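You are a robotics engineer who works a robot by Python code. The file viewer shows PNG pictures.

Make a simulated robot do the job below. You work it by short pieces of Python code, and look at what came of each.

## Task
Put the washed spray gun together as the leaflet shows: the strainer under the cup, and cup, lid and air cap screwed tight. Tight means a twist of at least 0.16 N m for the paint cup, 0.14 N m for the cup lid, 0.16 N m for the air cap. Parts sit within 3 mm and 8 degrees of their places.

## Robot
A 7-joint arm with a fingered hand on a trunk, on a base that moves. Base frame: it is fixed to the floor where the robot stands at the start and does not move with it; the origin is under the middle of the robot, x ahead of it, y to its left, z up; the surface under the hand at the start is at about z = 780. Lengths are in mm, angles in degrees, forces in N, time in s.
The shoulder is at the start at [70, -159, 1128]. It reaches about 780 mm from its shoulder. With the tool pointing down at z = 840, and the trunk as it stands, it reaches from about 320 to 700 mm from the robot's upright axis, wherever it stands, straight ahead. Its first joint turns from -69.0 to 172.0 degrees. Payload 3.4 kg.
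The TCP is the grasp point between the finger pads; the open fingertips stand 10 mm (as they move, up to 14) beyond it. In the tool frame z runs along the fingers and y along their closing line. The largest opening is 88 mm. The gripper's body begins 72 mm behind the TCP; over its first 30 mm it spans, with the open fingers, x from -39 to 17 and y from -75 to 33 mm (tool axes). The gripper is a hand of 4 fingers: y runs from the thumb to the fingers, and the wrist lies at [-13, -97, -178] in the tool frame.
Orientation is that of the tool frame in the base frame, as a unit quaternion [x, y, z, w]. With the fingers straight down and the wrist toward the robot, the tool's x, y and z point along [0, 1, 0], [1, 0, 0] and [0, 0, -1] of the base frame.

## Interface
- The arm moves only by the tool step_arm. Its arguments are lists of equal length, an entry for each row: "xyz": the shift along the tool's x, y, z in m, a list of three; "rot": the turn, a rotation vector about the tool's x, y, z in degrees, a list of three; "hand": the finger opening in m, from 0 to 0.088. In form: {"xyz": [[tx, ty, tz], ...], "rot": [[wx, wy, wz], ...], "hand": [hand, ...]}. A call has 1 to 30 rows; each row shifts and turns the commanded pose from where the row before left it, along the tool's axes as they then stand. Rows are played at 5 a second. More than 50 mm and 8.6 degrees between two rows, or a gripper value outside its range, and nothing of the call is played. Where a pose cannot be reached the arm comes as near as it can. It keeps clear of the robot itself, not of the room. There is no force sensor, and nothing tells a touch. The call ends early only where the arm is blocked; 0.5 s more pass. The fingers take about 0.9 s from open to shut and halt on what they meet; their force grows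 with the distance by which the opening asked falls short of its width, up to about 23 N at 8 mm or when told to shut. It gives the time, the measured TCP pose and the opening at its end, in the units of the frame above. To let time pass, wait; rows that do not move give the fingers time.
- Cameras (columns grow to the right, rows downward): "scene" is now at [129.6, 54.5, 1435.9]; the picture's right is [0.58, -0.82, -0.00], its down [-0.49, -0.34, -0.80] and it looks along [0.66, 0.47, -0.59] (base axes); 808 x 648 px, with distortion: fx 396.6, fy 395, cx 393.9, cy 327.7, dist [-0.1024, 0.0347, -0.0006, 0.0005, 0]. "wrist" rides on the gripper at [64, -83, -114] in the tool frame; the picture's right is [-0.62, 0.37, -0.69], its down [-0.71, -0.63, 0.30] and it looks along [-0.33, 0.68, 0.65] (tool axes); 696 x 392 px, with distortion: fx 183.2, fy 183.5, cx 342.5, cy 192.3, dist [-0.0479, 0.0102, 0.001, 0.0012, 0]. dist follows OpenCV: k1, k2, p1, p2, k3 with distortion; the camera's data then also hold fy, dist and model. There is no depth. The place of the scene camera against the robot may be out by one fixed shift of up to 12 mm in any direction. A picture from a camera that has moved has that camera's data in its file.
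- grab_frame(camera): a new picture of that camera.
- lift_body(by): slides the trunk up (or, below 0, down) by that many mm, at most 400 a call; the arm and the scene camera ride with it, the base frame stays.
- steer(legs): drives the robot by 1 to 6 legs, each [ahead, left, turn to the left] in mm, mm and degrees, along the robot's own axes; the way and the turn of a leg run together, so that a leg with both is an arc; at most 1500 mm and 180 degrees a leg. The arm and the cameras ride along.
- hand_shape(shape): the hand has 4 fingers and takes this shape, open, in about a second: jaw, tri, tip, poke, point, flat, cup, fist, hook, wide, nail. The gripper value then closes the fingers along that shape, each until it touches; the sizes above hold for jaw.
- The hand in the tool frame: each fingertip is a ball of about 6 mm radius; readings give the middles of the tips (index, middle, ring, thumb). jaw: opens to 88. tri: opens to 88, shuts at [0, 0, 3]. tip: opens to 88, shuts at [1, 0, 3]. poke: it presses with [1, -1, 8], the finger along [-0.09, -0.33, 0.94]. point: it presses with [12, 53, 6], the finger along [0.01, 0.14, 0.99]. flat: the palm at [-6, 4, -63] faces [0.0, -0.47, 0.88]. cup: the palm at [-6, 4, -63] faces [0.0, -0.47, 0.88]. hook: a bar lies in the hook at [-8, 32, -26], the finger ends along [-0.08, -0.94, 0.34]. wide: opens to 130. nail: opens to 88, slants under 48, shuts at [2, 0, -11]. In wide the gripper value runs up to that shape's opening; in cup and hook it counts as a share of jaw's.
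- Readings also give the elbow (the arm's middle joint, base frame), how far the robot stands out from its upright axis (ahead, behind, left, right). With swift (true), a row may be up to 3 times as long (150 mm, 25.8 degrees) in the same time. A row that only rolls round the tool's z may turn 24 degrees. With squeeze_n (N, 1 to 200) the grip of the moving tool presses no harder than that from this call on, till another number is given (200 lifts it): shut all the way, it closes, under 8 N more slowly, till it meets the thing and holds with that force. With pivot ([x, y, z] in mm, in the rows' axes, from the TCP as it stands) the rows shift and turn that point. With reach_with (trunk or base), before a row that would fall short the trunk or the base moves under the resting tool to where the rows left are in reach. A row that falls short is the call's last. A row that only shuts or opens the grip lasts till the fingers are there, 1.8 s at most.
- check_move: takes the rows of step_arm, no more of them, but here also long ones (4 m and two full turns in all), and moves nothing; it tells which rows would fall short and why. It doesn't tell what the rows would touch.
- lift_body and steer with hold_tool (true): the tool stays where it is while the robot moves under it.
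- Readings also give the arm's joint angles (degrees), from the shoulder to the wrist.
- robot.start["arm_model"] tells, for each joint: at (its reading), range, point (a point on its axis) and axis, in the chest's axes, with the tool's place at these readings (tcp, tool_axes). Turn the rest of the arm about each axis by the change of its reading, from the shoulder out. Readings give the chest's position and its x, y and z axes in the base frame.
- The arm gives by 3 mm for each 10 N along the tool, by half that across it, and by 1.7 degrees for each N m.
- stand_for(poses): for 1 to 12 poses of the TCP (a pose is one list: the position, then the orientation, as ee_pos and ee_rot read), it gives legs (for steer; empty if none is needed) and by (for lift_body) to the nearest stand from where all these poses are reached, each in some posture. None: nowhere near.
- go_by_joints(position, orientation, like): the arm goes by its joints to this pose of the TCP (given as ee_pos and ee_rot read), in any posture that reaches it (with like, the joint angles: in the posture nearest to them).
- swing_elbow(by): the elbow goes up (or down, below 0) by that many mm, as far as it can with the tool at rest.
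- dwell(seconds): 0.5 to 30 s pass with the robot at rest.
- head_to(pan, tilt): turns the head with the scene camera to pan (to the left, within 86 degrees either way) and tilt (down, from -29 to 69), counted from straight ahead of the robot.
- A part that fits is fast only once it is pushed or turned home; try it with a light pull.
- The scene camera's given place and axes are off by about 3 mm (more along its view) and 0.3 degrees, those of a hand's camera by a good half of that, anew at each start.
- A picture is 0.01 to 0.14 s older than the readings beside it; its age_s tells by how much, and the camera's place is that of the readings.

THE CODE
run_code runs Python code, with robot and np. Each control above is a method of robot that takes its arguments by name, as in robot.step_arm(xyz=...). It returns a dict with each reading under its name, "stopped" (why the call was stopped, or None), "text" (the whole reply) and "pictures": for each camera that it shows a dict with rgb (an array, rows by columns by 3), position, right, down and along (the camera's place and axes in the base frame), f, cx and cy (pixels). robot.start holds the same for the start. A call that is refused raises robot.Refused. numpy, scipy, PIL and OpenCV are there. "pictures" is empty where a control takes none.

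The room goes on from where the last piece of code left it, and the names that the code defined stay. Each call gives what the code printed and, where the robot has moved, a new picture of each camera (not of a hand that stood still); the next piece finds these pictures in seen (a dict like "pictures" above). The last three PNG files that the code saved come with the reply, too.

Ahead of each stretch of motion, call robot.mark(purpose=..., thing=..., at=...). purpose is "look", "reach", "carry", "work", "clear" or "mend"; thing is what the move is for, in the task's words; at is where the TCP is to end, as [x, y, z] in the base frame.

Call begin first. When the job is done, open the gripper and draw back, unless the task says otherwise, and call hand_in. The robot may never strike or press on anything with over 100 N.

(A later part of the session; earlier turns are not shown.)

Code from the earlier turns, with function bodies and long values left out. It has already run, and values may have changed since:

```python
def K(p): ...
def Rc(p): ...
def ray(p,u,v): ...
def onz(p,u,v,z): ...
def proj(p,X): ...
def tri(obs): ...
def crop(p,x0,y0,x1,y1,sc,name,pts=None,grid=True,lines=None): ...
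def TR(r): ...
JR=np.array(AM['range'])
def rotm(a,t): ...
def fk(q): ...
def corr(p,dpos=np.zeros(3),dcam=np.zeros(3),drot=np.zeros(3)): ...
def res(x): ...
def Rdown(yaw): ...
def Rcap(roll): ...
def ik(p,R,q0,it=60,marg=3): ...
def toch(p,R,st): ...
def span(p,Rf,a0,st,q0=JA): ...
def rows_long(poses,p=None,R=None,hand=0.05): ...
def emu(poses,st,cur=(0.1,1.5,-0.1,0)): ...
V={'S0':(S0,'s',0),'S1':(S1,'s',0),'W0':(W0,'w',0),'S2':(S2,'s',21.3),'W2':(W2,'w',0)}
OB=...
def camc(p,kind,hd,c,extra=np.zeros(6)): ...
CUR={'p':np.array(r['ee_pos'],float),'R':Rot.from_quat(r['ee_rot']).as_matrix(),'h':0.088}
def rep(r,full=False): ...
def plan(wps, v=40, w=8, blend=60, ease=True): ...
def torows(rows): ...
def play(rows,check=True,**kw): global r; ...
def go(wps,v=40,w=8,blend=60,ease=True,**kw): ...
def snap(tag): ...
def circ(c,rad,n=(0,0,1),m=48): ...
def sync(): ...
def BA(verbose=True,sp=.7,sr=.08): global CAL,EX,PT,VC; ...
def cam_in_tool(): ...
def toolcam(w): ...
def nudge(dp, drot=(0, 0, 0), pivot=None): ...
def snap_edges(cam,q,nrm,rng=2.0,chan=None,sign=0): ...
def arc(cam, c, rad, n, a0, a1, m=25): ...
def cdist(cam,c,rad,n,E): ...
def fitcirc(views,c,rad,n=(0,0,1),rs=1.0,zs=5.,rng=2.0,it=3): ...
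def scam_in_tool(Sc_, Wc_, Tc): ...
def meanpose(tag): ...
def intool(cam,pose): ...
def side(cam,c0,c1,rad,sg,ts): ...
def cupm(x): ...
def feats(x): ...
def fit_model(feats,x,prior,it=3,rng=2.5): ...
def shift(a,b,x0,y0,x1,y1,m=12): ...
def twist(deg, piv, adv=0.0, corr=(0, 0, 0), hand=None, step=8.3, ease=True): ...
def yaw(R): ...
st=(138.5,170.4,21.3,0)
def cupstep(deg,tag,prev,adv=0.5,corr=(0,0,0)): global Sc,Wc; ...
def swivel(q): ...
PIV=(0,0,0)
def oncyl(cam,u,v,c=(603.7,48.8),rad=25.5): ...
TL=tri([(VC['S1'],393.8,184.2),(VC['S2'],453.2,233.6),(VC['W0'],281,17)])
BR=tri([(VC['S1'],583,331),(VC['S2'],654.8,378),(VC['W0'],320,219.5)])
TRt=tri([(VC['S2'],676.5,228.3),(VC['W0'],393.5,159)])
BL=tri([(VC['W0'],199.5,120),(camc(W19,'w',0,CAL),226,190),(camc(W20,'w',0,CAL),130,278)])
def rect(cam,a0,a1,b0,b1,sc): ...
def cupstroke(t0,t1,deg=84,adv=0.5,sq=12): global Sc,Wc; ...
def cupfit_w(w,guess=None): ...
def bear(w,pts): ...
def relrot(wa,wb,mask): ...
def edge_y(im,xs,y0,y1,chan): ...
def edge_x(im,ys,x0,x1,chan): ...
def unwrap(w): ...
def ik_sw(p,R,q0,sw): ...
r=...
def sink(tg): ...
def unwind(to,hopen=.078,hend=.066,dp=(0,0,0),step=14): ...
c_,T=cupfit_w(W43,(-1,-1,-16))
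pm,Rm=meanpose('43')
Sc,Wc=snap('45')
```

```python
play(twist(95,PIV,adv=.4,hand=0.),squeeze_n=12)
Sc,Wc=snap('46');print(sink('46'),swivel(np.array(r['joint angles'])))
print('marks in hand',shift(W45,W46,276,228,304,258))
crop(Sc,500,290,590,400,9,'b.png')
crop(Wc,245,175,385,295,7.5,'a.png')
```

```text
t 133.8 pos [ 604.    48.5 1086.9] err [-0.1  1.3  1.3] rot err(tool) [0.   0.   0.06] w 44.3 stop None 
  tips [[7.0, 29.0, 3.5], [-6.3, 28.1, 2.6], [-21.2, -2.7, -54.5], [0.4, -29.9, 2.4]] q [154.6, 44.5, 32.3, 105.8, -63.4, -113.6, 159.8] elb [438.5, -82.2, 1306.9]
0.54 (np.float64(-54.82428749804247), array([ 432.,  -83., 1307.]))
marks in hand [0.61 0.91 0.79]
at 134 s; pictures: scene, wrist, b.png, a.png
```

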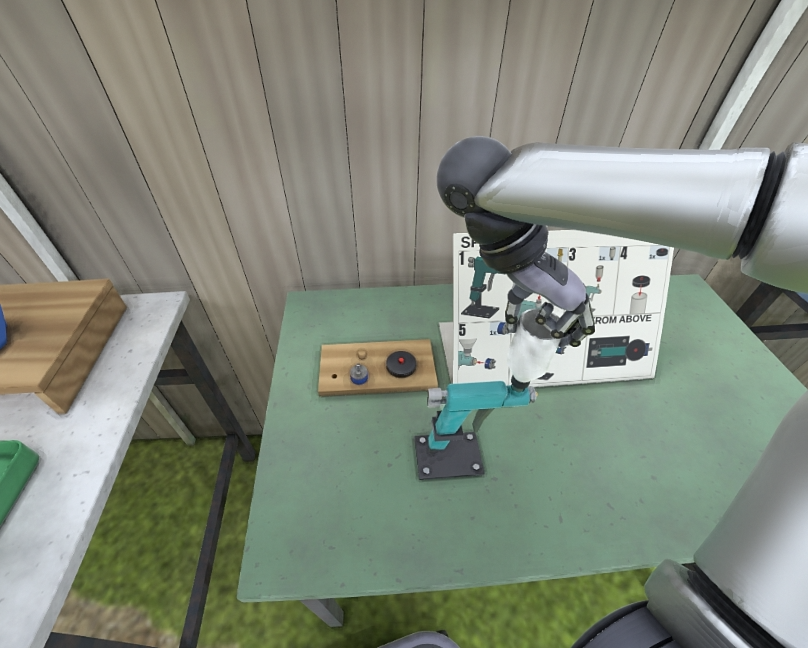

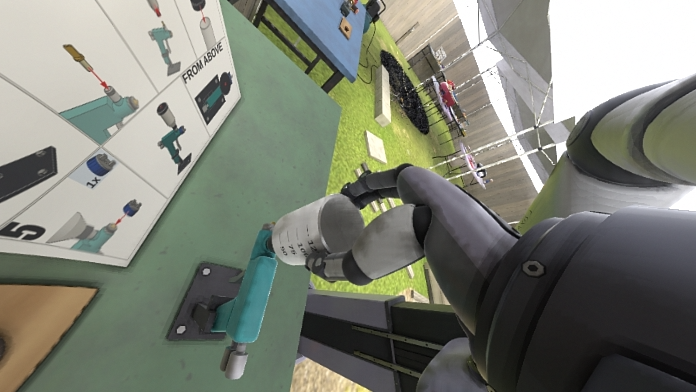

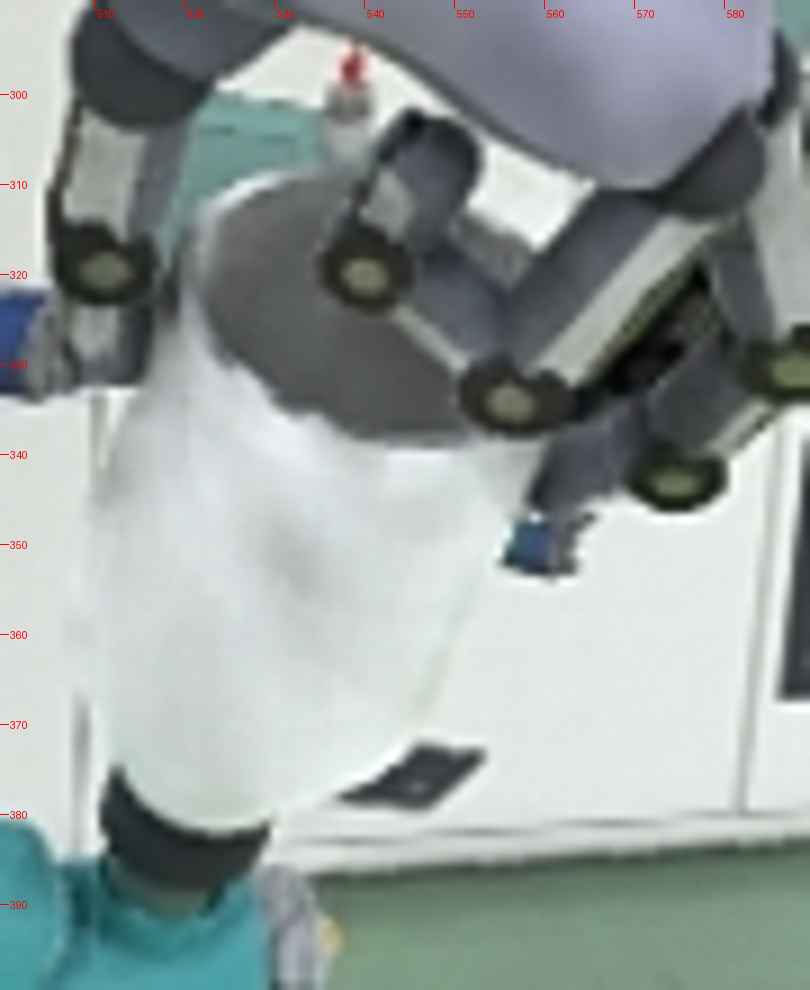

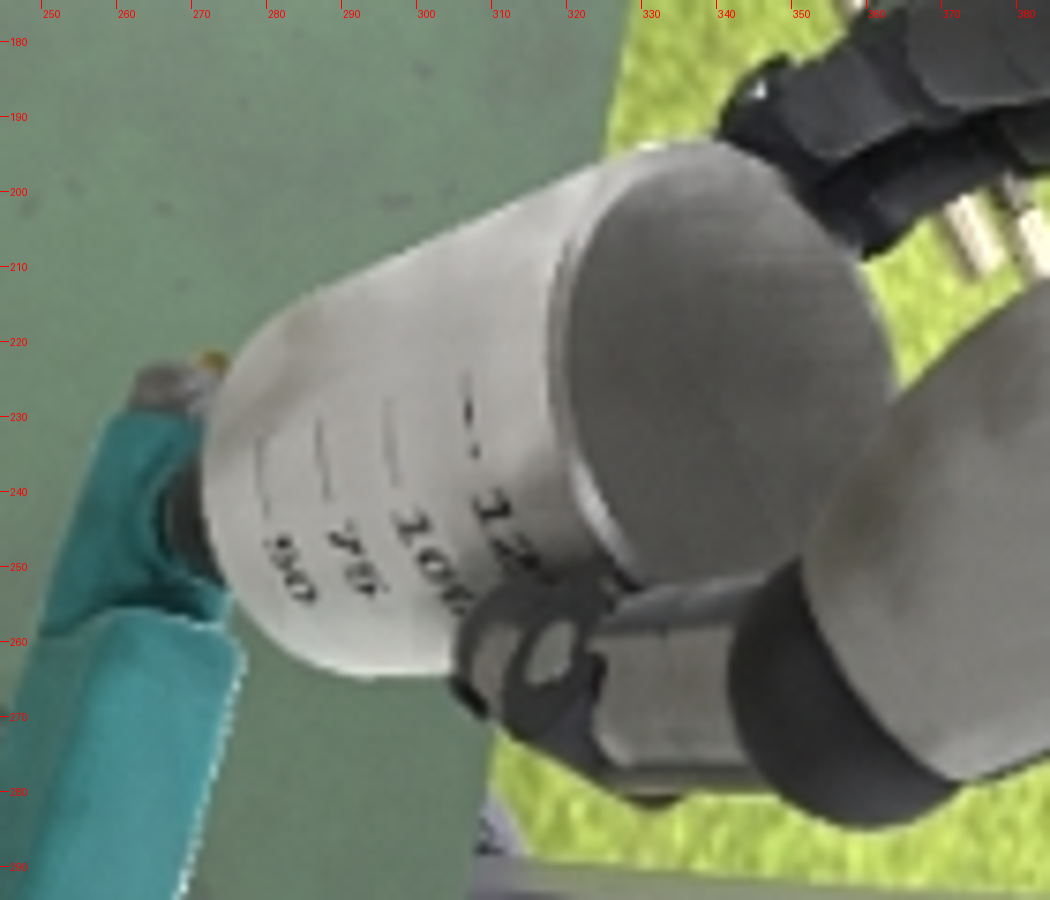

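```python
robot.mark(purpose='reach',thing='paint cup',at=[603.7,48.8,1086.5])
unwind(120,dp=(0,0.3,0))
Sc,Wc=snap('47');print(sink('47'),swivel(np.array(r['joint angles'])))
robot.mark(purpose='work',thing='paint cup',at=[603.7,48.8,1086])
play([(CUR['p'],CUR['R'],0.)]+twist(150,PIV,adv=.5,hand=0.),squeeze_n=12)
Sc,Wc=snap('48');print(sink('48'))
crop(Sc,500,290,590,400,9,'b.png')
crop(Wc,245,175,385,295,7.5,'a.png')
```

```text
t 139.0 pos [ 602.4   48.9 1088.2] err [-1.7  1.4  2.6] rot err(tool) [-0.28  0.16  0.2 ] w 65.0 stop None 
  tips [[7.1, 39.2, 1.9], [-7.8, 39.0, 3.5], [-22.0, -5.8, -46.9], [0.0, -37.4, 2.9]] q [143.5, 77.2, 53.2, 95.3, -40.7, -97.2, -75.1] elb [422.3, -176.8, 1185.4]
1.02 (np.float64(-92.6506819498149), array([ 417., -177., 1185.]))
t 144.9 pos [ 605.7   50.8 1088.1] err [1.6 3.3 3. ] rot err(tool) [-0.39  0.44 -0.41] w 43.5 stop None 
  tips [[9.2, 24.6, 2.6], [-5.8, 28.1, 4.1], [-20.8, -3.1, -54.9], [-3.3, -30.6, 2.7]] q [149.1, 77.9, 58.3, 131.9, -102.2, -108.0, 94.3] elb [414.4, -179.0, 1194.7]
1.04
at 145 s; pictures: scene, wrist, b.png, a.png
```

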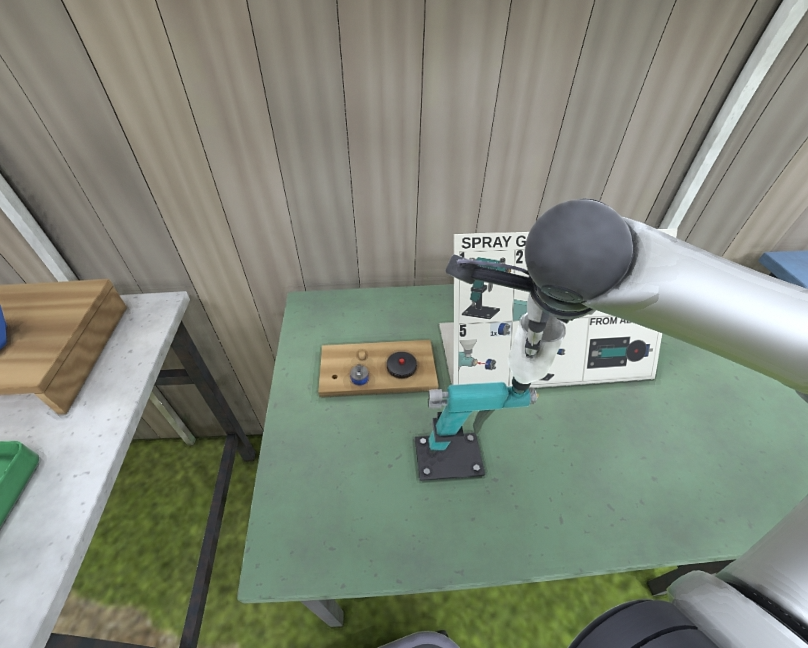

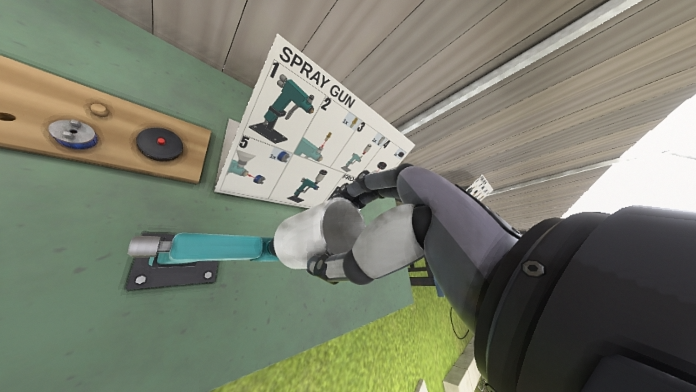

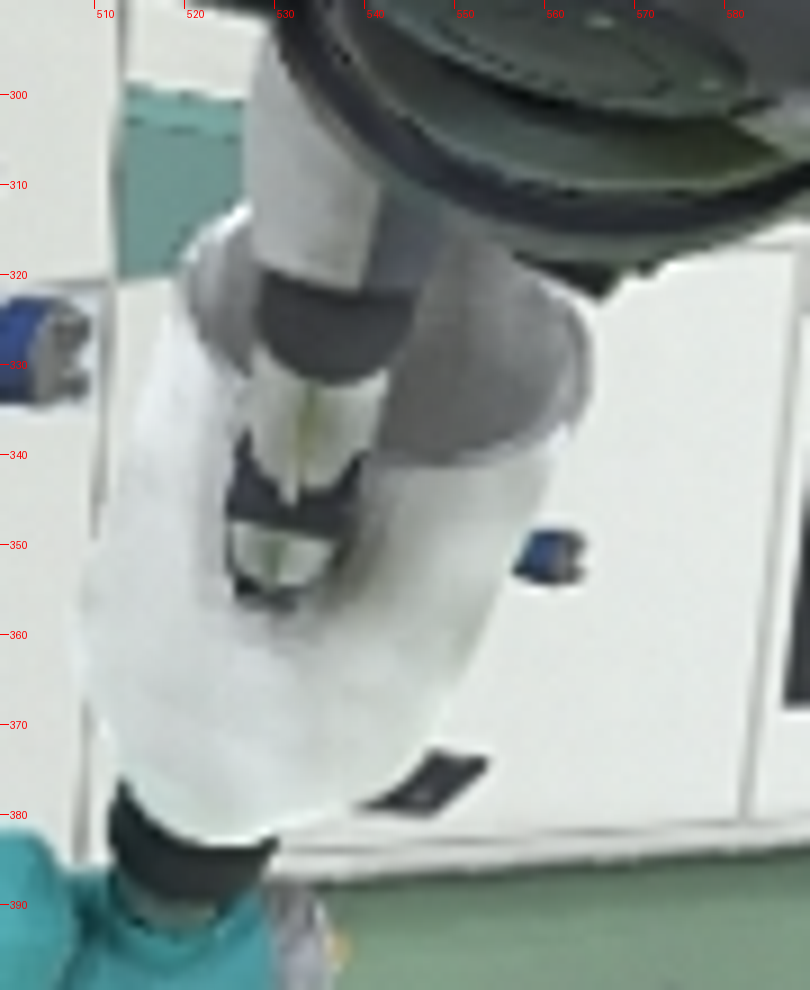

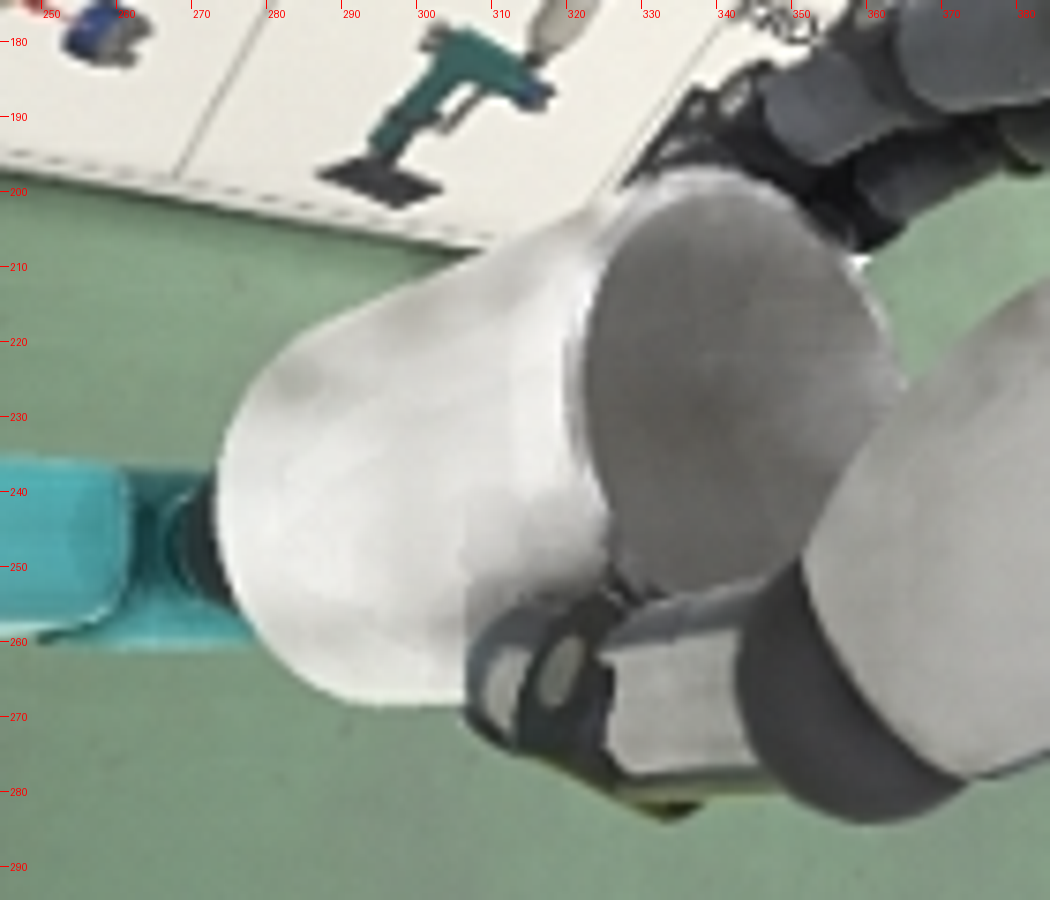

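```python
def segd(a,b,c,d,n=30):
    t=np.linspace(0,1,n)[:,None];A=a+(b-a)*t;B=c+(d-c)*t;return np.linalg.norm(A[:,None]-B[None],axis=2).min()
def world(ps,st=st):return ps@rotm([0,0,1],np.radians(st[2])).T+[st[0],st[1],1127.2+st[3]]
LF=[np.array(x[0]) for x in (TL,TRt,BR,BL)]
LFP=np.array([LF[0]+(LF[1]-LF[0])*a+(LF[3]-LF[0])*b for a in np.linspace(0,1,30) for b in np.linspace(0,1,20)])
def clear(q,st=st):
    t,R,ps,_=fk(q);Wd=world(np.r_[ps,[t,t+R@[64,-83,-114],t+R@[-10,-20,-85]]],st)
    segs=[(Wd[1],Wd[3],52),(Wd[3],Wd[5],46),(Wd[5],Wd[9],42),(Wd[8],Wd[6],25)]
    cup=min(segd(a,b,np.array([603.7,48.8,990]),np.array([603.7,48.8,1100]))-rr-30 for a,b,rr in segs)
    gun=min(segd(a,b,np.array([606,20,965]),np.array([587,185,975]))-rr-25 for a,b,rr in segs)
    lf=min(np.linalg.norm((a+(b-a)*np.linspace(0,1,20)[:,None])[:,None]-LFP,axis=2).min()-rr for a,b,rr in segs)
    return int(cup),int(gun),int(lf)
qs=np.array([110,10,30,70,-60,-20,20.])
for name,pos in (('lid',(776,214.5,809)),('cap',(743.4,295,810))):
  for y in (-40,-20,0,20,40):
    o=[]
    for sw in (0,-20,-40,-60,-80):
        q=ik_sw(*toch(pos,Rdown(y),st),qs,sw);o.append((sw,clear(q),int(q[1]),'ok' if ((q>JR[:,0])&(q<JR[:,1])).all() else 'lim'))
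    print(name,y,o)
q=np.array(r['joint angles'])
for yy in (-30,0,):
  q=np.array(r['joint angles'])
  for p_,R_,h in plan([(CUR['p']+[0,0,55],CUR['R'],.08),((760,215,1120),Rdown(yy),.08),((776,214.5,809),Rdown(yy),.08)]):
    q,ok=ik(*toch(p_,R_,st),q);print(p_.round(),ok,q.round(),round(swivel(q)[0]),clear(q))
```

```text
lid -40 [(0, (84, 32, 62), -5, 'ok'), (-20, (49, 27, 62), 6, 'ok'), (-40, (11, 20, 62), 16, 'ok'), (-60, (-19, 9, 62), 24, 'ok'), (-80, (-27, -5, 62), 29, 'ok')]
lid -20 [(0, (68, 17, 55), -2, 'ok'), (-20, (32, 15, 55), 10, 'ok'), (-40, (-6, 11, 55), 21, 'ok'), (-60, (-36, 4, 55), 31, 'ok'), (-80, (-42, -9, 55), 36, 'ok')]
lid 0 [(0, (45, 10, 47), 1, 'ok'), (-20, (10, 11, 47), 14, 'ok'), (-40, (-26, 9, 47), 26, 'ok'), (-60, (-50, 2, 47), 36, 'ok'), (-80, (-54, -11, 47), 42, 'ok')]
lid 20 [(0, (19, 16, 40), 5, 'ok'), (-20, (-13, 16, 40), 18, 'ok'), (-40, (-48, 13, 40), 31, 'ok'), (-60, (-66, 6, 40), 41, 'ok'), (-80, (-68, -9, 40), 47, 'ok')]
lid 40 [(0, (-2, 28, 31), 8, 'ok'), (-20, (-34, 27, 31), 21, 'ok'), (-40, (-67, 23, 31), 33, 'ok'), (-60, (-68, 13, 31), 43, 'ok'), (-80, (-64, -4, 31), 48, 'ok')]
cap -40 [(0, (137, 69, 148), -14, 'ok'), (-20, (95, 57, 148), -4, 'ok'), (-40, (53, 41, 148), 4, 'ok'), (-60, (19, 21, 148), 11, 'ok'), (-80, (5, -1, 148), 16, 'ok')]
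cap -20 [(0, (128, 53, 141), -12, 'ok'), (-20, (88, 43, 141), 0, 'ok'), (-40, (40, 29, 141), 10, 'ok'), (-60, (-2, 10, 141), 18, 'ok'), (-80, (-15, -11, 141), 24, 'ok')]
cap 0 [(0, (109, 30, 133), -8, 'ok'), (-20, (70, 23, 133), 3, 'ok'), (-40, (26, 13, 133), 15, 'ok'), (-60, (-13, 0, 133), 25, 'ok'), (-80, (-23, -18, 133), 30, 'ok')]
cap 20 [(0, (84, 13, 126), -5, 'ok'), (-20, (47, 9, 126), 8, 'ok'), (-40, (5, 3, 126), 20, 'ok'), (-60, (-28, -5, 126), 30, 'ok'), (-80, (-34, -16, 126), 36, 'ok')]
cap 40 [(0, (60, 13, 116), -1, 'ok'), (-20, (25, 12, 116), 11, 'ok'), (-40, (-13, 9, 116), 23, 'ok'), (-60, (-41, 3, 116), 33, 'ok'), (-80, (-46, -10, 116), 39, 'ok')]
[ 604.   48. 1101.] True [ 150.   76.   59.  129. -100. -109.   93.] -90 (16, 152, 287)
[ 610.   54. 1129.] True [ 151.   72.   61.  124.  -97. -110.   91.] -88 (43, 179, 296)
[ 636.   82. 1136.] True [ 148.   64.   61.  117.  -96. -105.   92.] -81 (53, 184, 276)
[ 663.  111. 1132.] True [ 143.   56.   61.  110.  -96. -101.   93.] -76 (66, 183, 250)
[ 690.  140. 1129.] True [139.  49.  61. 102. -96. -98.  93.] -72 (87, 186, 226)
[ 716.  168. 1126.] True [135.  42.  61.  93. -95. -95.  92.] -68 (115, 191, 207)
[ 742.  196. 1116.] True [130.  35.  61.  84. -95. -92.  91.] -65 (114, 195, 188)
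[ 759.  212. 1086.] True [126.  32.  60.  80. -96. -88.  92.] -64 (96, 181, 163)
[ 764.  215. 1047.] True [122.  32.  59.  82. -99. -85.  95.] -63 (75, 155, 140)
[ 766.  215. 1007.] True [ 119.   33.   57.   83. -101.  -82.   99.] -62 (53, 131, 121)
[768. 215. 968.] True [ 115.   32.   56.   84. -104.  -78.  102.] -61 (31, 111, 104)
[770. 215. 929.] True [ 111.   32.   54.   83. -106.  -75.  105.] -60 (11, 93, 89)
[772. 215. 890.] True [ 107.   30.   53.   81. -109.  -72.  108.] -59 (-5, 63, 76)
[774. 215. 850.] True [ 102.   29.   51.   78. -111.  -68.  110.] -57 (-18, 35, 65)
[775. 215. 823.] True [  98.   27.   51.   75. -113.  -66.  112.] -57 (-23, 17, 61)
[776. 214. 809.] True [  96.   26.   50.   74. -113.  -65.  112.] -56 (-24, 8, 59)
[ 604.   48. 1101.] True [ 150.   76.   59.  129. -100. -109.   93.] -90 (16, 152, 287)
[ 610.   54. 1129.] True [ 151.   72.   61.  124.  -97. -109.   90.] -88 (43, 179, 296)
[ 636.   82. 1136.] True [ 148.   66.   61.  118.  -97. -103.   86.] -84 (53, 184, 276)
[ 663.  111. 1132.] True [144.  61.  61. 112. -97. -96.  83.] -79 (64, 184, 250)
[ 690.  140. 1129.] True [140.  55.  62. 106. -97. -90.  78.] -76 (84, 186, 226)
[ 716.  168. 1126.] True [136.  50.  62.  98. -96. -84.  73.] -74 (110, 192, 205)
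[ 742.  196. 1116.] True [131.  45.  63.  91. -96. -78.  68.] -72 (105, 195, 184)
[ 759.  212. 1086.] True [127.  42.  62.  88. -97. -73.  66.] -70 (84, 181, 157)
[ 764.  215. 1047.] True [ 123.   43.   61.   90. -100.  -69.   69.] -69 (60, 155, 133)
[ 766.  215. 1007.] True [ 120.   43.   59.   92. -104.  -65.   73.] -68 (34, 131, 114)
[768. 215. 968.] True [ 116.   43.   57.   92. -108.  -62.   77.] -66 (10, 107, 96)
[770. 215. 929.] True [ 112.   42.   55.   91. -112.  -58.   80.] -65 (-13, 84, 80)
[772. 215. 890.] True [ 108.   41.   53.   90. -116.  -55.   84.] -63 (-33, 55, 66)
[774. 215. 850.] True [ 103.   39.   52.   87. -120.  -51.   87.] -61 (-48, 28, 54)
[775. 215. 823.] True [  99.   38.   52.   84. -123.  -49.   90.] -60 (-51, 11, 49)
[776. 214. 809.] True [  97.   37.   51.   83. -124.  -48.   91.] -59 (-50, 2, 47)
at 145 s; pictures: none, as the robot has not moved
```

```python
robot.mark(purpose='clear',thing='paint cup',at=[604,48,1140])
p0_,R0_=CUR['p'].copy(),CUR['R'].copy()
CUR_=dict(CUR);CUR['h']=.075
rows=[(p0_,R0_,.075)]+plan([(p0_+[0,0,55],R0_,.08)],v=25);CUR.update(CUR_)
play(rows)
robot.mark(purpose='reach',thing='cup lid',at=[776,214.5,809])
go([((765,212,1135),Rdown(-42),.08),((772,214,1030),Rdown(-45),.08)],v=40,blend=70)
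q=np.array(r['joint angles']);print(swivel(q),clear(q))
Sc,Wc=snap('49');print(sink('49'))
for sw in (0,-15,-30):
    qq=ik_sw(*toch(CUR['p'],CUR['R'],st),q,sw);q2=ik_sw(*toch((776,214.5,809),CUR['R'],st),qs,sw);print(sw,swivel(qq)[1],q2.round(),clear(q2))
crop(Sc,490,290,590,410,8,'b.png')
```

```text
t 147.3 pos [ 601.6   48.9 1144.1] err [-2.5  1.4  4. ] rot err(tool) [-0.23  0.4   0.25] w 79.8 stop None 
  tips [[7.0, 45.8, 2.5], [-6.7, 46.2, 2.8], [-21.4, -6.8, -46.2], [0.0, -46.5, 1.6]] q [153.9, 72.7, 62.0, 125.1, -95.4, -112.3, 90.9] elb [412.5, -168.3, 1217.2]
t 149.8 pos [ 774.1  214.  1031.8] err [2.1 0.  1.8] rot err(tool) [-0.21 -0.09 -0.03] w 79.8 stop None 
  tips [[7.0, 45.8, 2.5], [-6.7, 46.2, 2.8], [-21.4, -6.8, -46.2], [0.0, -46.5, 1.6]] q [119.4, 26.2, 56.4, 73.4, -95.1, -90.4, 106.0] elb [520.9, 39.7, 1243.2]
(np.float64(-58.9714269428478), array([ 517.,   39., 1242.])) (73, 150, 130)
1.22
0 [ 450.  147. 1310.] [108.  -6.   2.  65. -55. -44. 114.] (86, 35, 64)
-15 [ 468.  114. 1305.] [106.   3.  14.  65. -71. -51. 119.] (61, 32, 64)
-30 [ 487.   84. 1291.] [103.  10.  27.  65. -85. -59. 121.] (33, 26, 64)
at 150 s; pictures: scene, wrist, b.png
```

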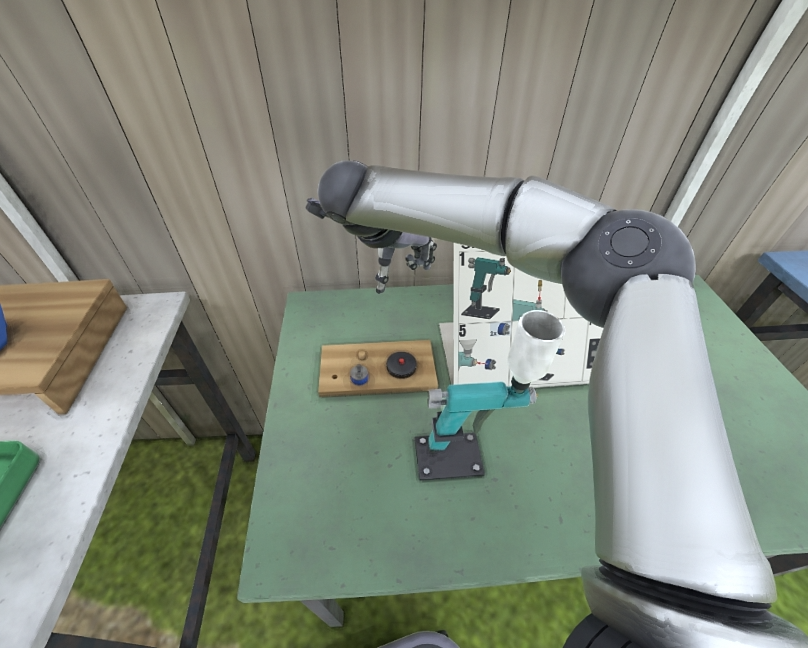

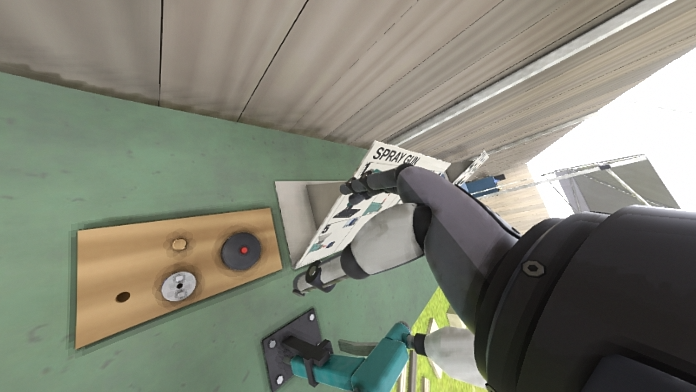

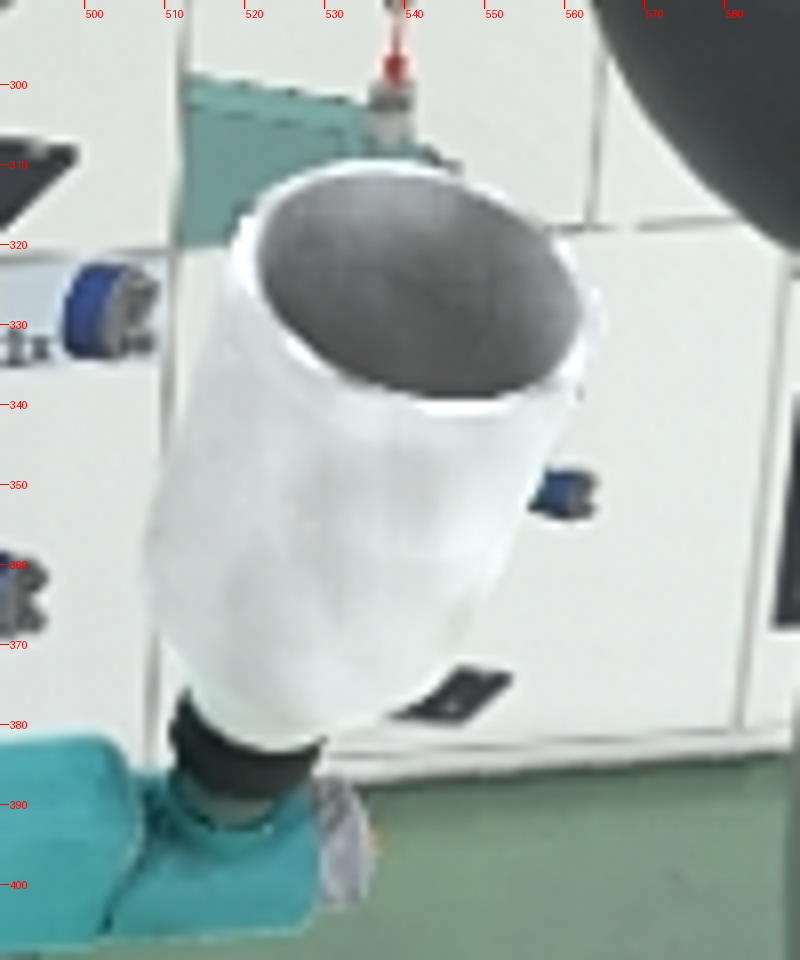

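```python
r=robot.swing_elbow(by=64);rep(r);q=np.array(r['joint angles']);print(swivel(q),clear(q))
sync()
go([((776,214.5,930),Rdown(-45),.08)],v=40)
q=np.array(r['joint angles']);print(swivel(q),clear(q))
if swivel(q)[0]>-26:
    go([((776,214.5,832),Rdown(-45),.08)],v=35)
    q=np.array(r['joint angles']);print(swivel(q),clear(q))
Sc,Wc=snap('50')
p,R=TR(r);lc=np.array([776,214.5,810.])
crop(Wc,240,160,390,310,7,'a.png',lines=[circ(lc,29.5),circ(lc-[0,0,12.5],29.5)],pts=np.r_[np.array(r['fingertips'])@R.T+p,[PT['lidknob']]])
```

```text
t 151.3 pos [ 774.1  213.8 1031.7] err [ 2.1 -0.2  1.7] rot err(tool) [-0.11 -0.04 -0.03] w 79.8 stop None 
  tips [[7.0, 45.8, 2.5], [-6.7, 46.2, 2.8], [-21.4, -6.8, -46.2], [0.0, -46.5, 1.6]] q [134.3, 9.0, 22.3, 73.3, -64.0, -69.4, 101.9] elb [480.0, 98.5, 1302.6]
(np.float64(-22.17178184437845), array([ 475.,   97., 1303.])) (132, 151, 130)
t 153.5 pos [774.8 215.1 931.5] err [-1.2  0.6  1.5] rot err(tool) [-0.21 -0.09 -0.18] w 79.8 stop None 
  tips [[7.0, 45.8, 2.5], [-6.7, 46.2, 2.8], [-21.4, -6.8, -46.2], [0.0, -46.5, 1.6]] q [124.7, 5.6, 17.4, 75.4, -66.7, -59.0, 111.5] elb [499.1, 123.3, 1263.6]
(np.float64(-17.35568469737498), array([ 496.,  120., 1264.])) (94, 102, 93)
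t 154.9 pos [775.1 214.7 832.7] err [-0.9  0.2  0.7] rot err(tool) [-0.21 -0.09 -0.03] w 79.8 stop None 
  tips [[7.0, 45.8, 2.5], [-6.7, 46.2, 2.8], [-21.4, -6.8, -46.2], [0.0, -46.5, 1.6]] q [111.3, 2.9, 14.3, 70.1, -70.7, -52.1, 119.1] elb [518.4, 139.2, 1206.4]
(np.float64(-14.720741827982145), array([ 515.,  141., 1203.])) (67, 46, 67)
at 155 s; pictures: scene, wrist, a.png
```

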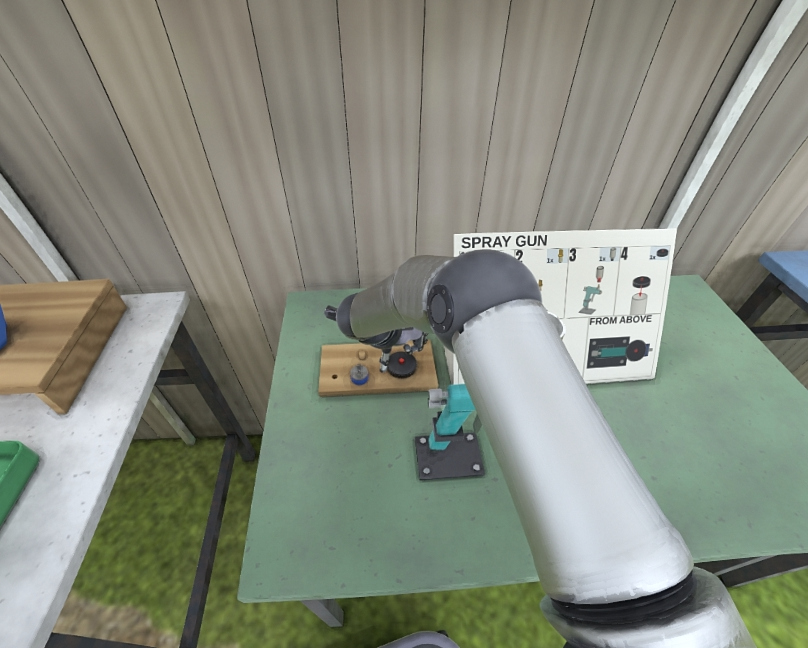

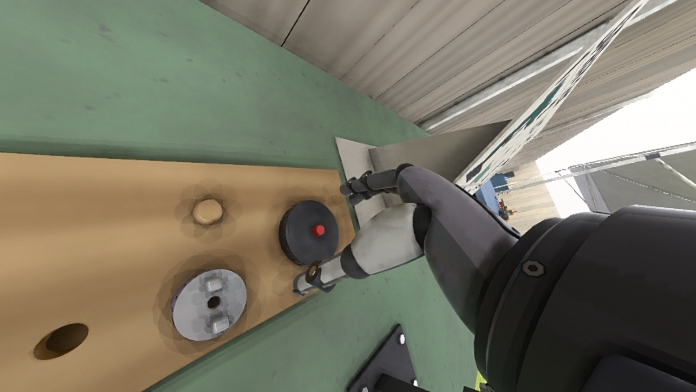

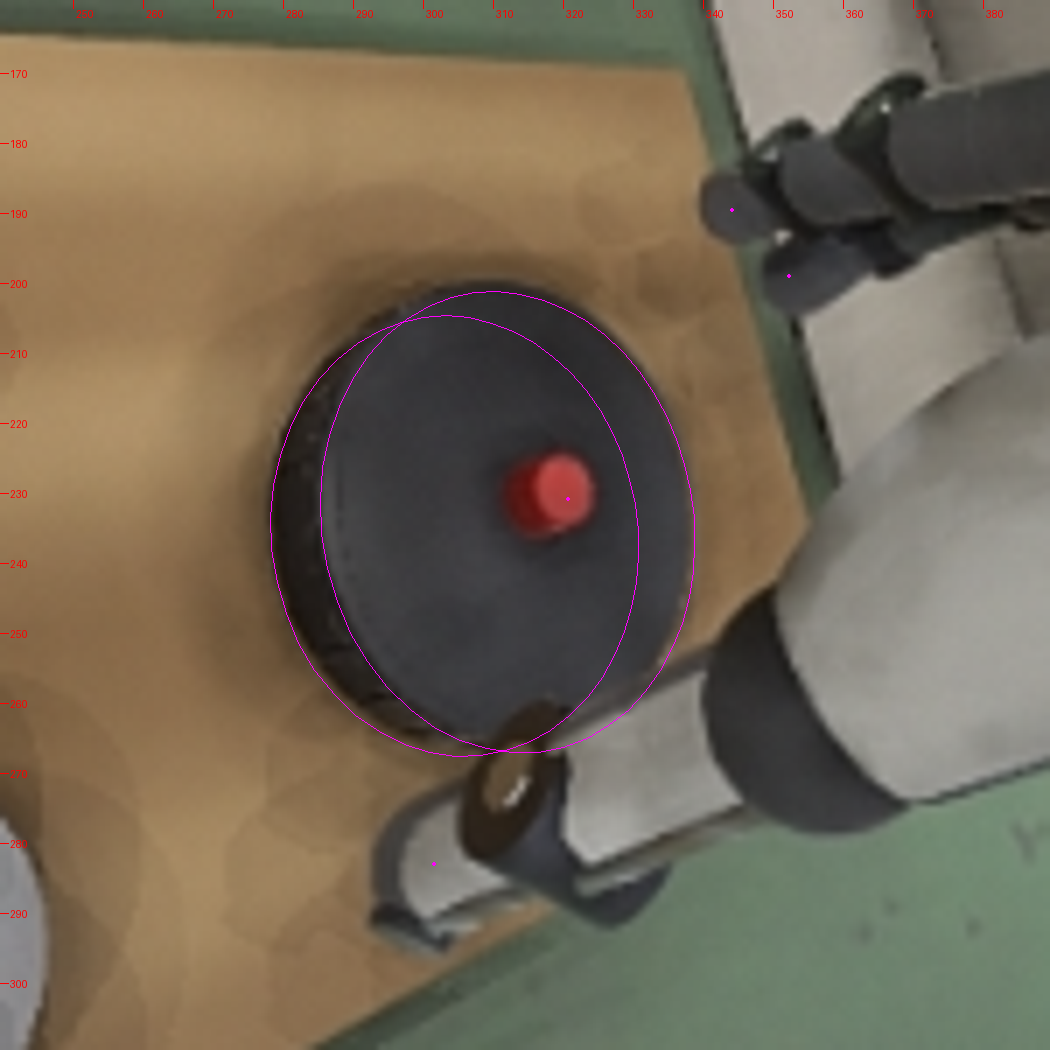

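```python
crop(Wc,160,255,260,350,10,'a.png',pts=[PT['captop']])
crop(camc(W11,'w',0,CAL),180,175,290,345,6,'b.png',pts=[PT[k] for k in ('captop','lidknob','bnl','bfl')])
```

```text
at 155 s; pictures: a.png, b.png
```

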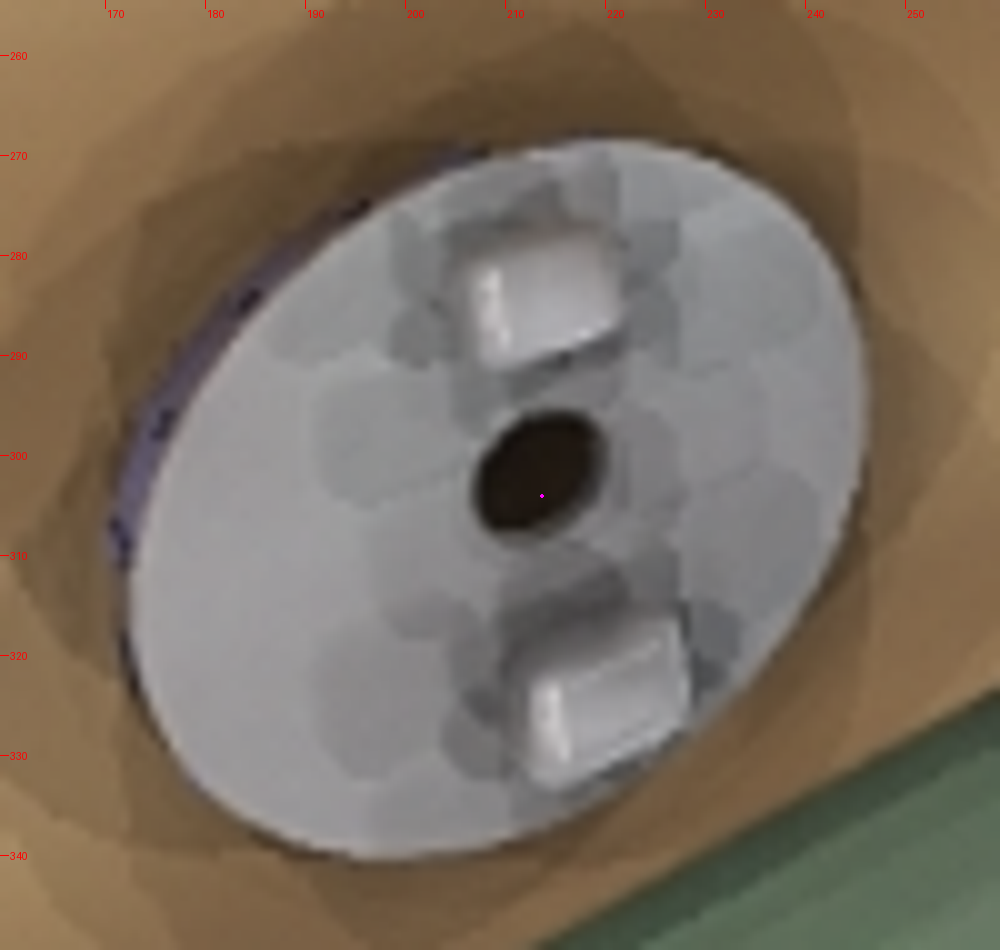

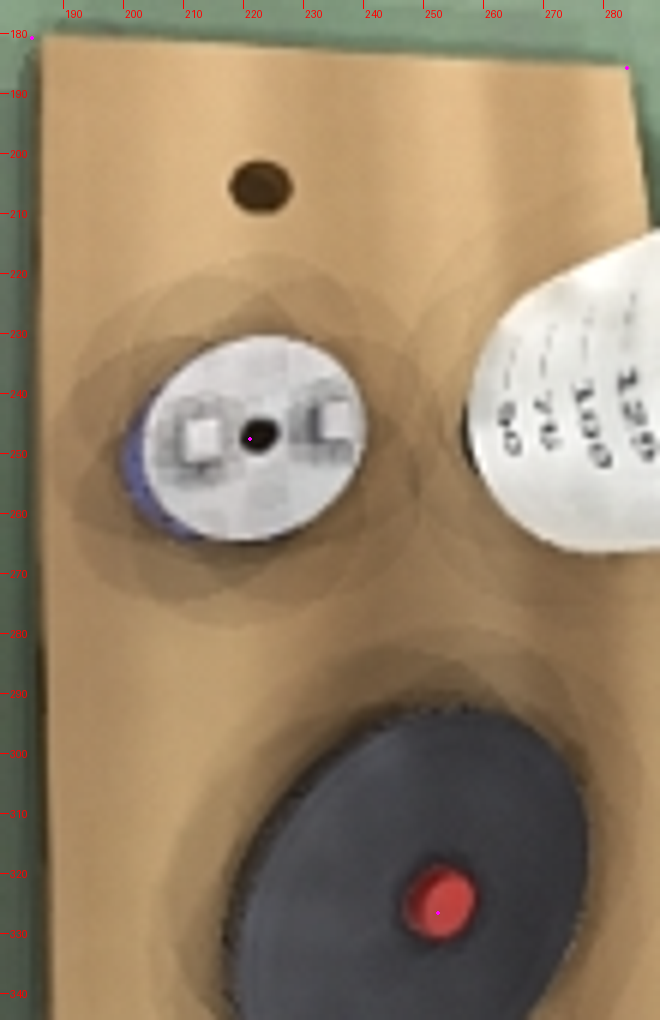

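```python
V['W50']=(W50,'w',0);V['W11']=(W11,'w',0);V['W49']=(W49,'w',0);V.pop('W10',None)
OB['lidknob']['W50']=(320.4,229.6);OB['bfr']['W50']=(337.5,169.5);OB['captop']['W50']=(213.5,301.7)
OB['lidknob']['W11']=(253.9,325.3);OB['captop']['W11']=(222.6,247.0);OB['bnl']['W11']=(186.3,180.5);OB['bfl']['W11']=(284.3,185.6)
V.pop('W49')
BA(sp=.8)
T50=toolcam(W50);pm,Rm=meanpose('50')
def featl(x):
    top=np.array(x[:3]);n=np.array([0,0,1.])
    return [('c',T50,top,x[3],270,400),('c',T50,top+n*x[4],x[3],100,230)],n
xl=fit_model(featl,np.r_[Rm.T@(PT['lidknob']-[0,0,8.5]-pm),29.5,12.5],np.array([2,2,.7,1,1.]));print(xl,pm+Rm@xl[:3],pm)
crop(T50,240,160,390,310,7,'a.png',lines=[circ(xl[:3],xl[3]),circ(xl[:3]+[0,0,xl[4]],xl[3])])
```

```text
27.315680815537075 [ 1.99  5.53  3.46 -1.51 -1.73  2.09  0.02 -0.44 -0.19  0.96 -1.23  1.81 -0.1   0.06  0.08] 
 [1.58 1.63 3.05 1.74 2.06 1.96 0.12 0.12 0.12 1.08 0.67 1.02 0.1  0.09 0.09]
lidknob [776.79 214.53 818.55] [0.59 0.61 1.45] {}
captop [744.16 294.98 817.18] [0.59 0.59 1.48] {}
cuprim [797.33 295.7  911.81] [1.71 0.85 2.18] {}
strtop [743.67 345.05 823.73] [0.67 0.63 1.46] {}
inlet [603.9   48.29 999.51] [0.85 0.7  1.61] {}
nozzle [606.59  15.13 959.45] [1.19 0.74 1.93] {}
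b1 [562.18 164.34 791.97] [0.67 0.68 1.59] {}
b2 [571.79  81.08 792.69] [0.72 0.67 1.62] {}
b3 [627.66  87.46 792.16] [0.76 0.66 1.65] {}
b4 [617.91 170.97 791.99] [0.84 0.78 2.32] {}
bnl [706.7  370.04 797.43] [0.63 0.64 1.48] {'S0': [0.5, -0.3]}
bfl [826.17 384.84 797.89] [0.87 0.74 1.55] {}
bfr [852.72 155.7  798.13] [0.85 0.77 1.62] {}
bnr [732.66 141.48 797.58] [0.75 0.84 1.6 ] {}
S0 [ 0.09  0.53 -0.45  0.   -0.03  0.03]
S1 [-0.54 -0.17  0.17 -0.05 -0.04 -0.01]
W0 [ 0.68 -0.62 -0.01 -0.01  0.04  0.02]
S2 [ 0.35  0.08  0.09  0.02  0.01 -0.02]
W2 [0.36 0.21 0.53 0.03 0.02 0.03]
W3 [-0.17  0.44 -0.6   0.04 -0.03 -0.03]
W4 [ 0.41 -0.32  0.1  -0.02  0.01  0.01]
W7 [-0.29  0.27 -0.33 -0.02 -0.   -0.03]
S7 [ 0.2  -0.19  0.22  0.03  0.02 -0.01]
W50 [-0.45  0.3   0.12 -0.   -0.   -0.01]
W11 [-0.64 -0.53  0.14 -0.03 -0.01  0.01]
rms 0.2856415017112877 sd [0.35 0.44 0.67 0.21 0.78]
[ 0.17  1.21 22.9  29.73 11.64] [776.75 214.1  810.08] [775.75 214.89 832.98]
at 155 s; pictures: a.png
```

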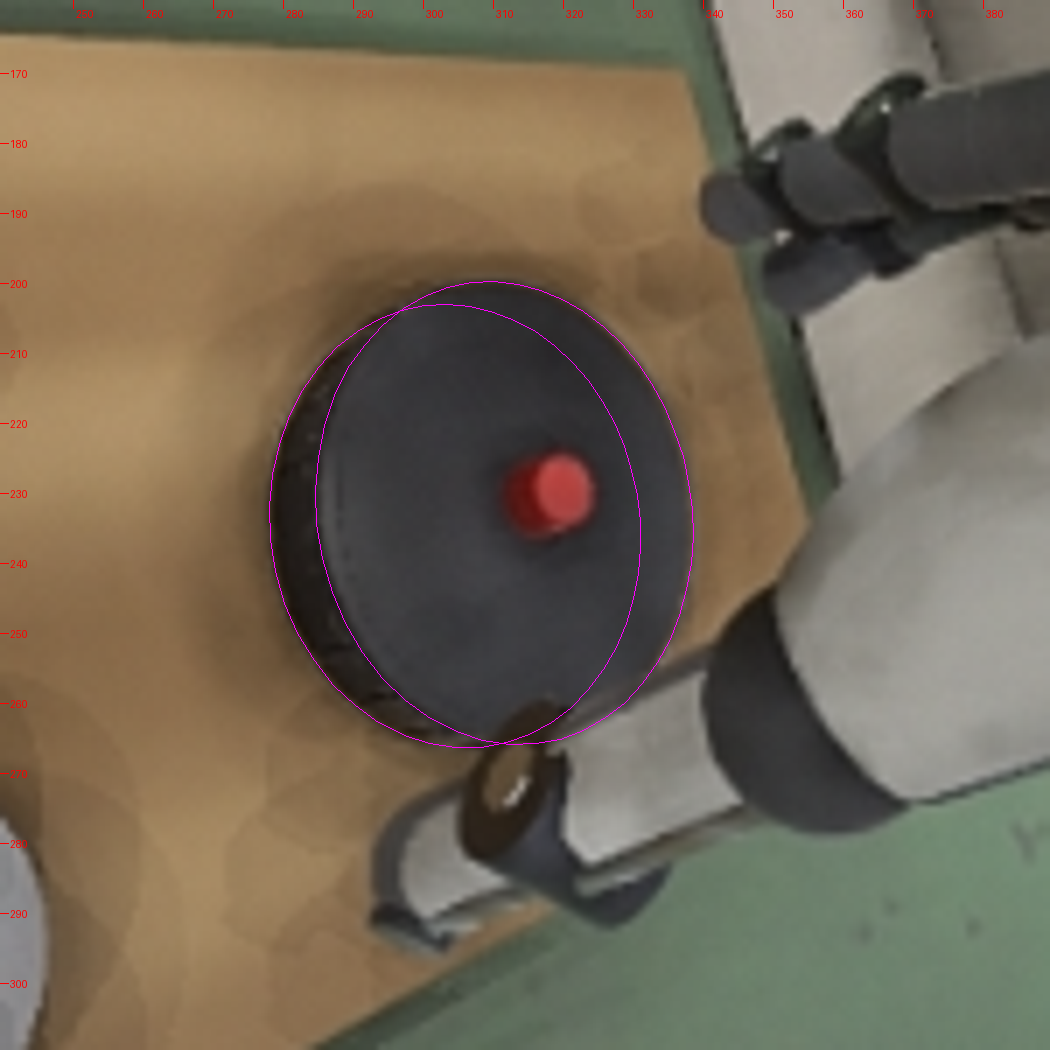

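```python
p1,R1=nudge([0.9,-0.6,-24.6])
rows=plan([(p1,R1,.072)],v=11)+[(p1,R1,0.0)]
play(rows,squeeze_n=12)
q=np.array(r['joint angles']);print(swivel(q),clear(q))
Sc,Wc=snap('51');print(meanpose('51')[0])
crop(Wc,250,160,400,310,7,'a.png')
crop(Sc,365,325,445,395,10,'b.png')
```

```text
t 157.5 pos [775.5 213.  808.7] err [-1.4 -0.9  1.3] rot err(tool) [-0.21 -0.09 -0.18] w 56.2 stop None 
  tips [[7.0, 31.2, 2.7], [-8.4, 31.0, 3.2], [-20.4, -6.2, -48.6], [-0.1, -35.0, 3.9]] q [107.6, 3.0, 14.6, 67.7, -72.6, -51.5, 120.3] elb [521.3, 142.5, 1184.1]
(np.float64(-15.361504199872915), array([ 519.,  142., 1186.])) (60, 32, 63)
[776.   213.6  808.62]
at 158 s; pictures: scene, wrist, a.png, b.png
```

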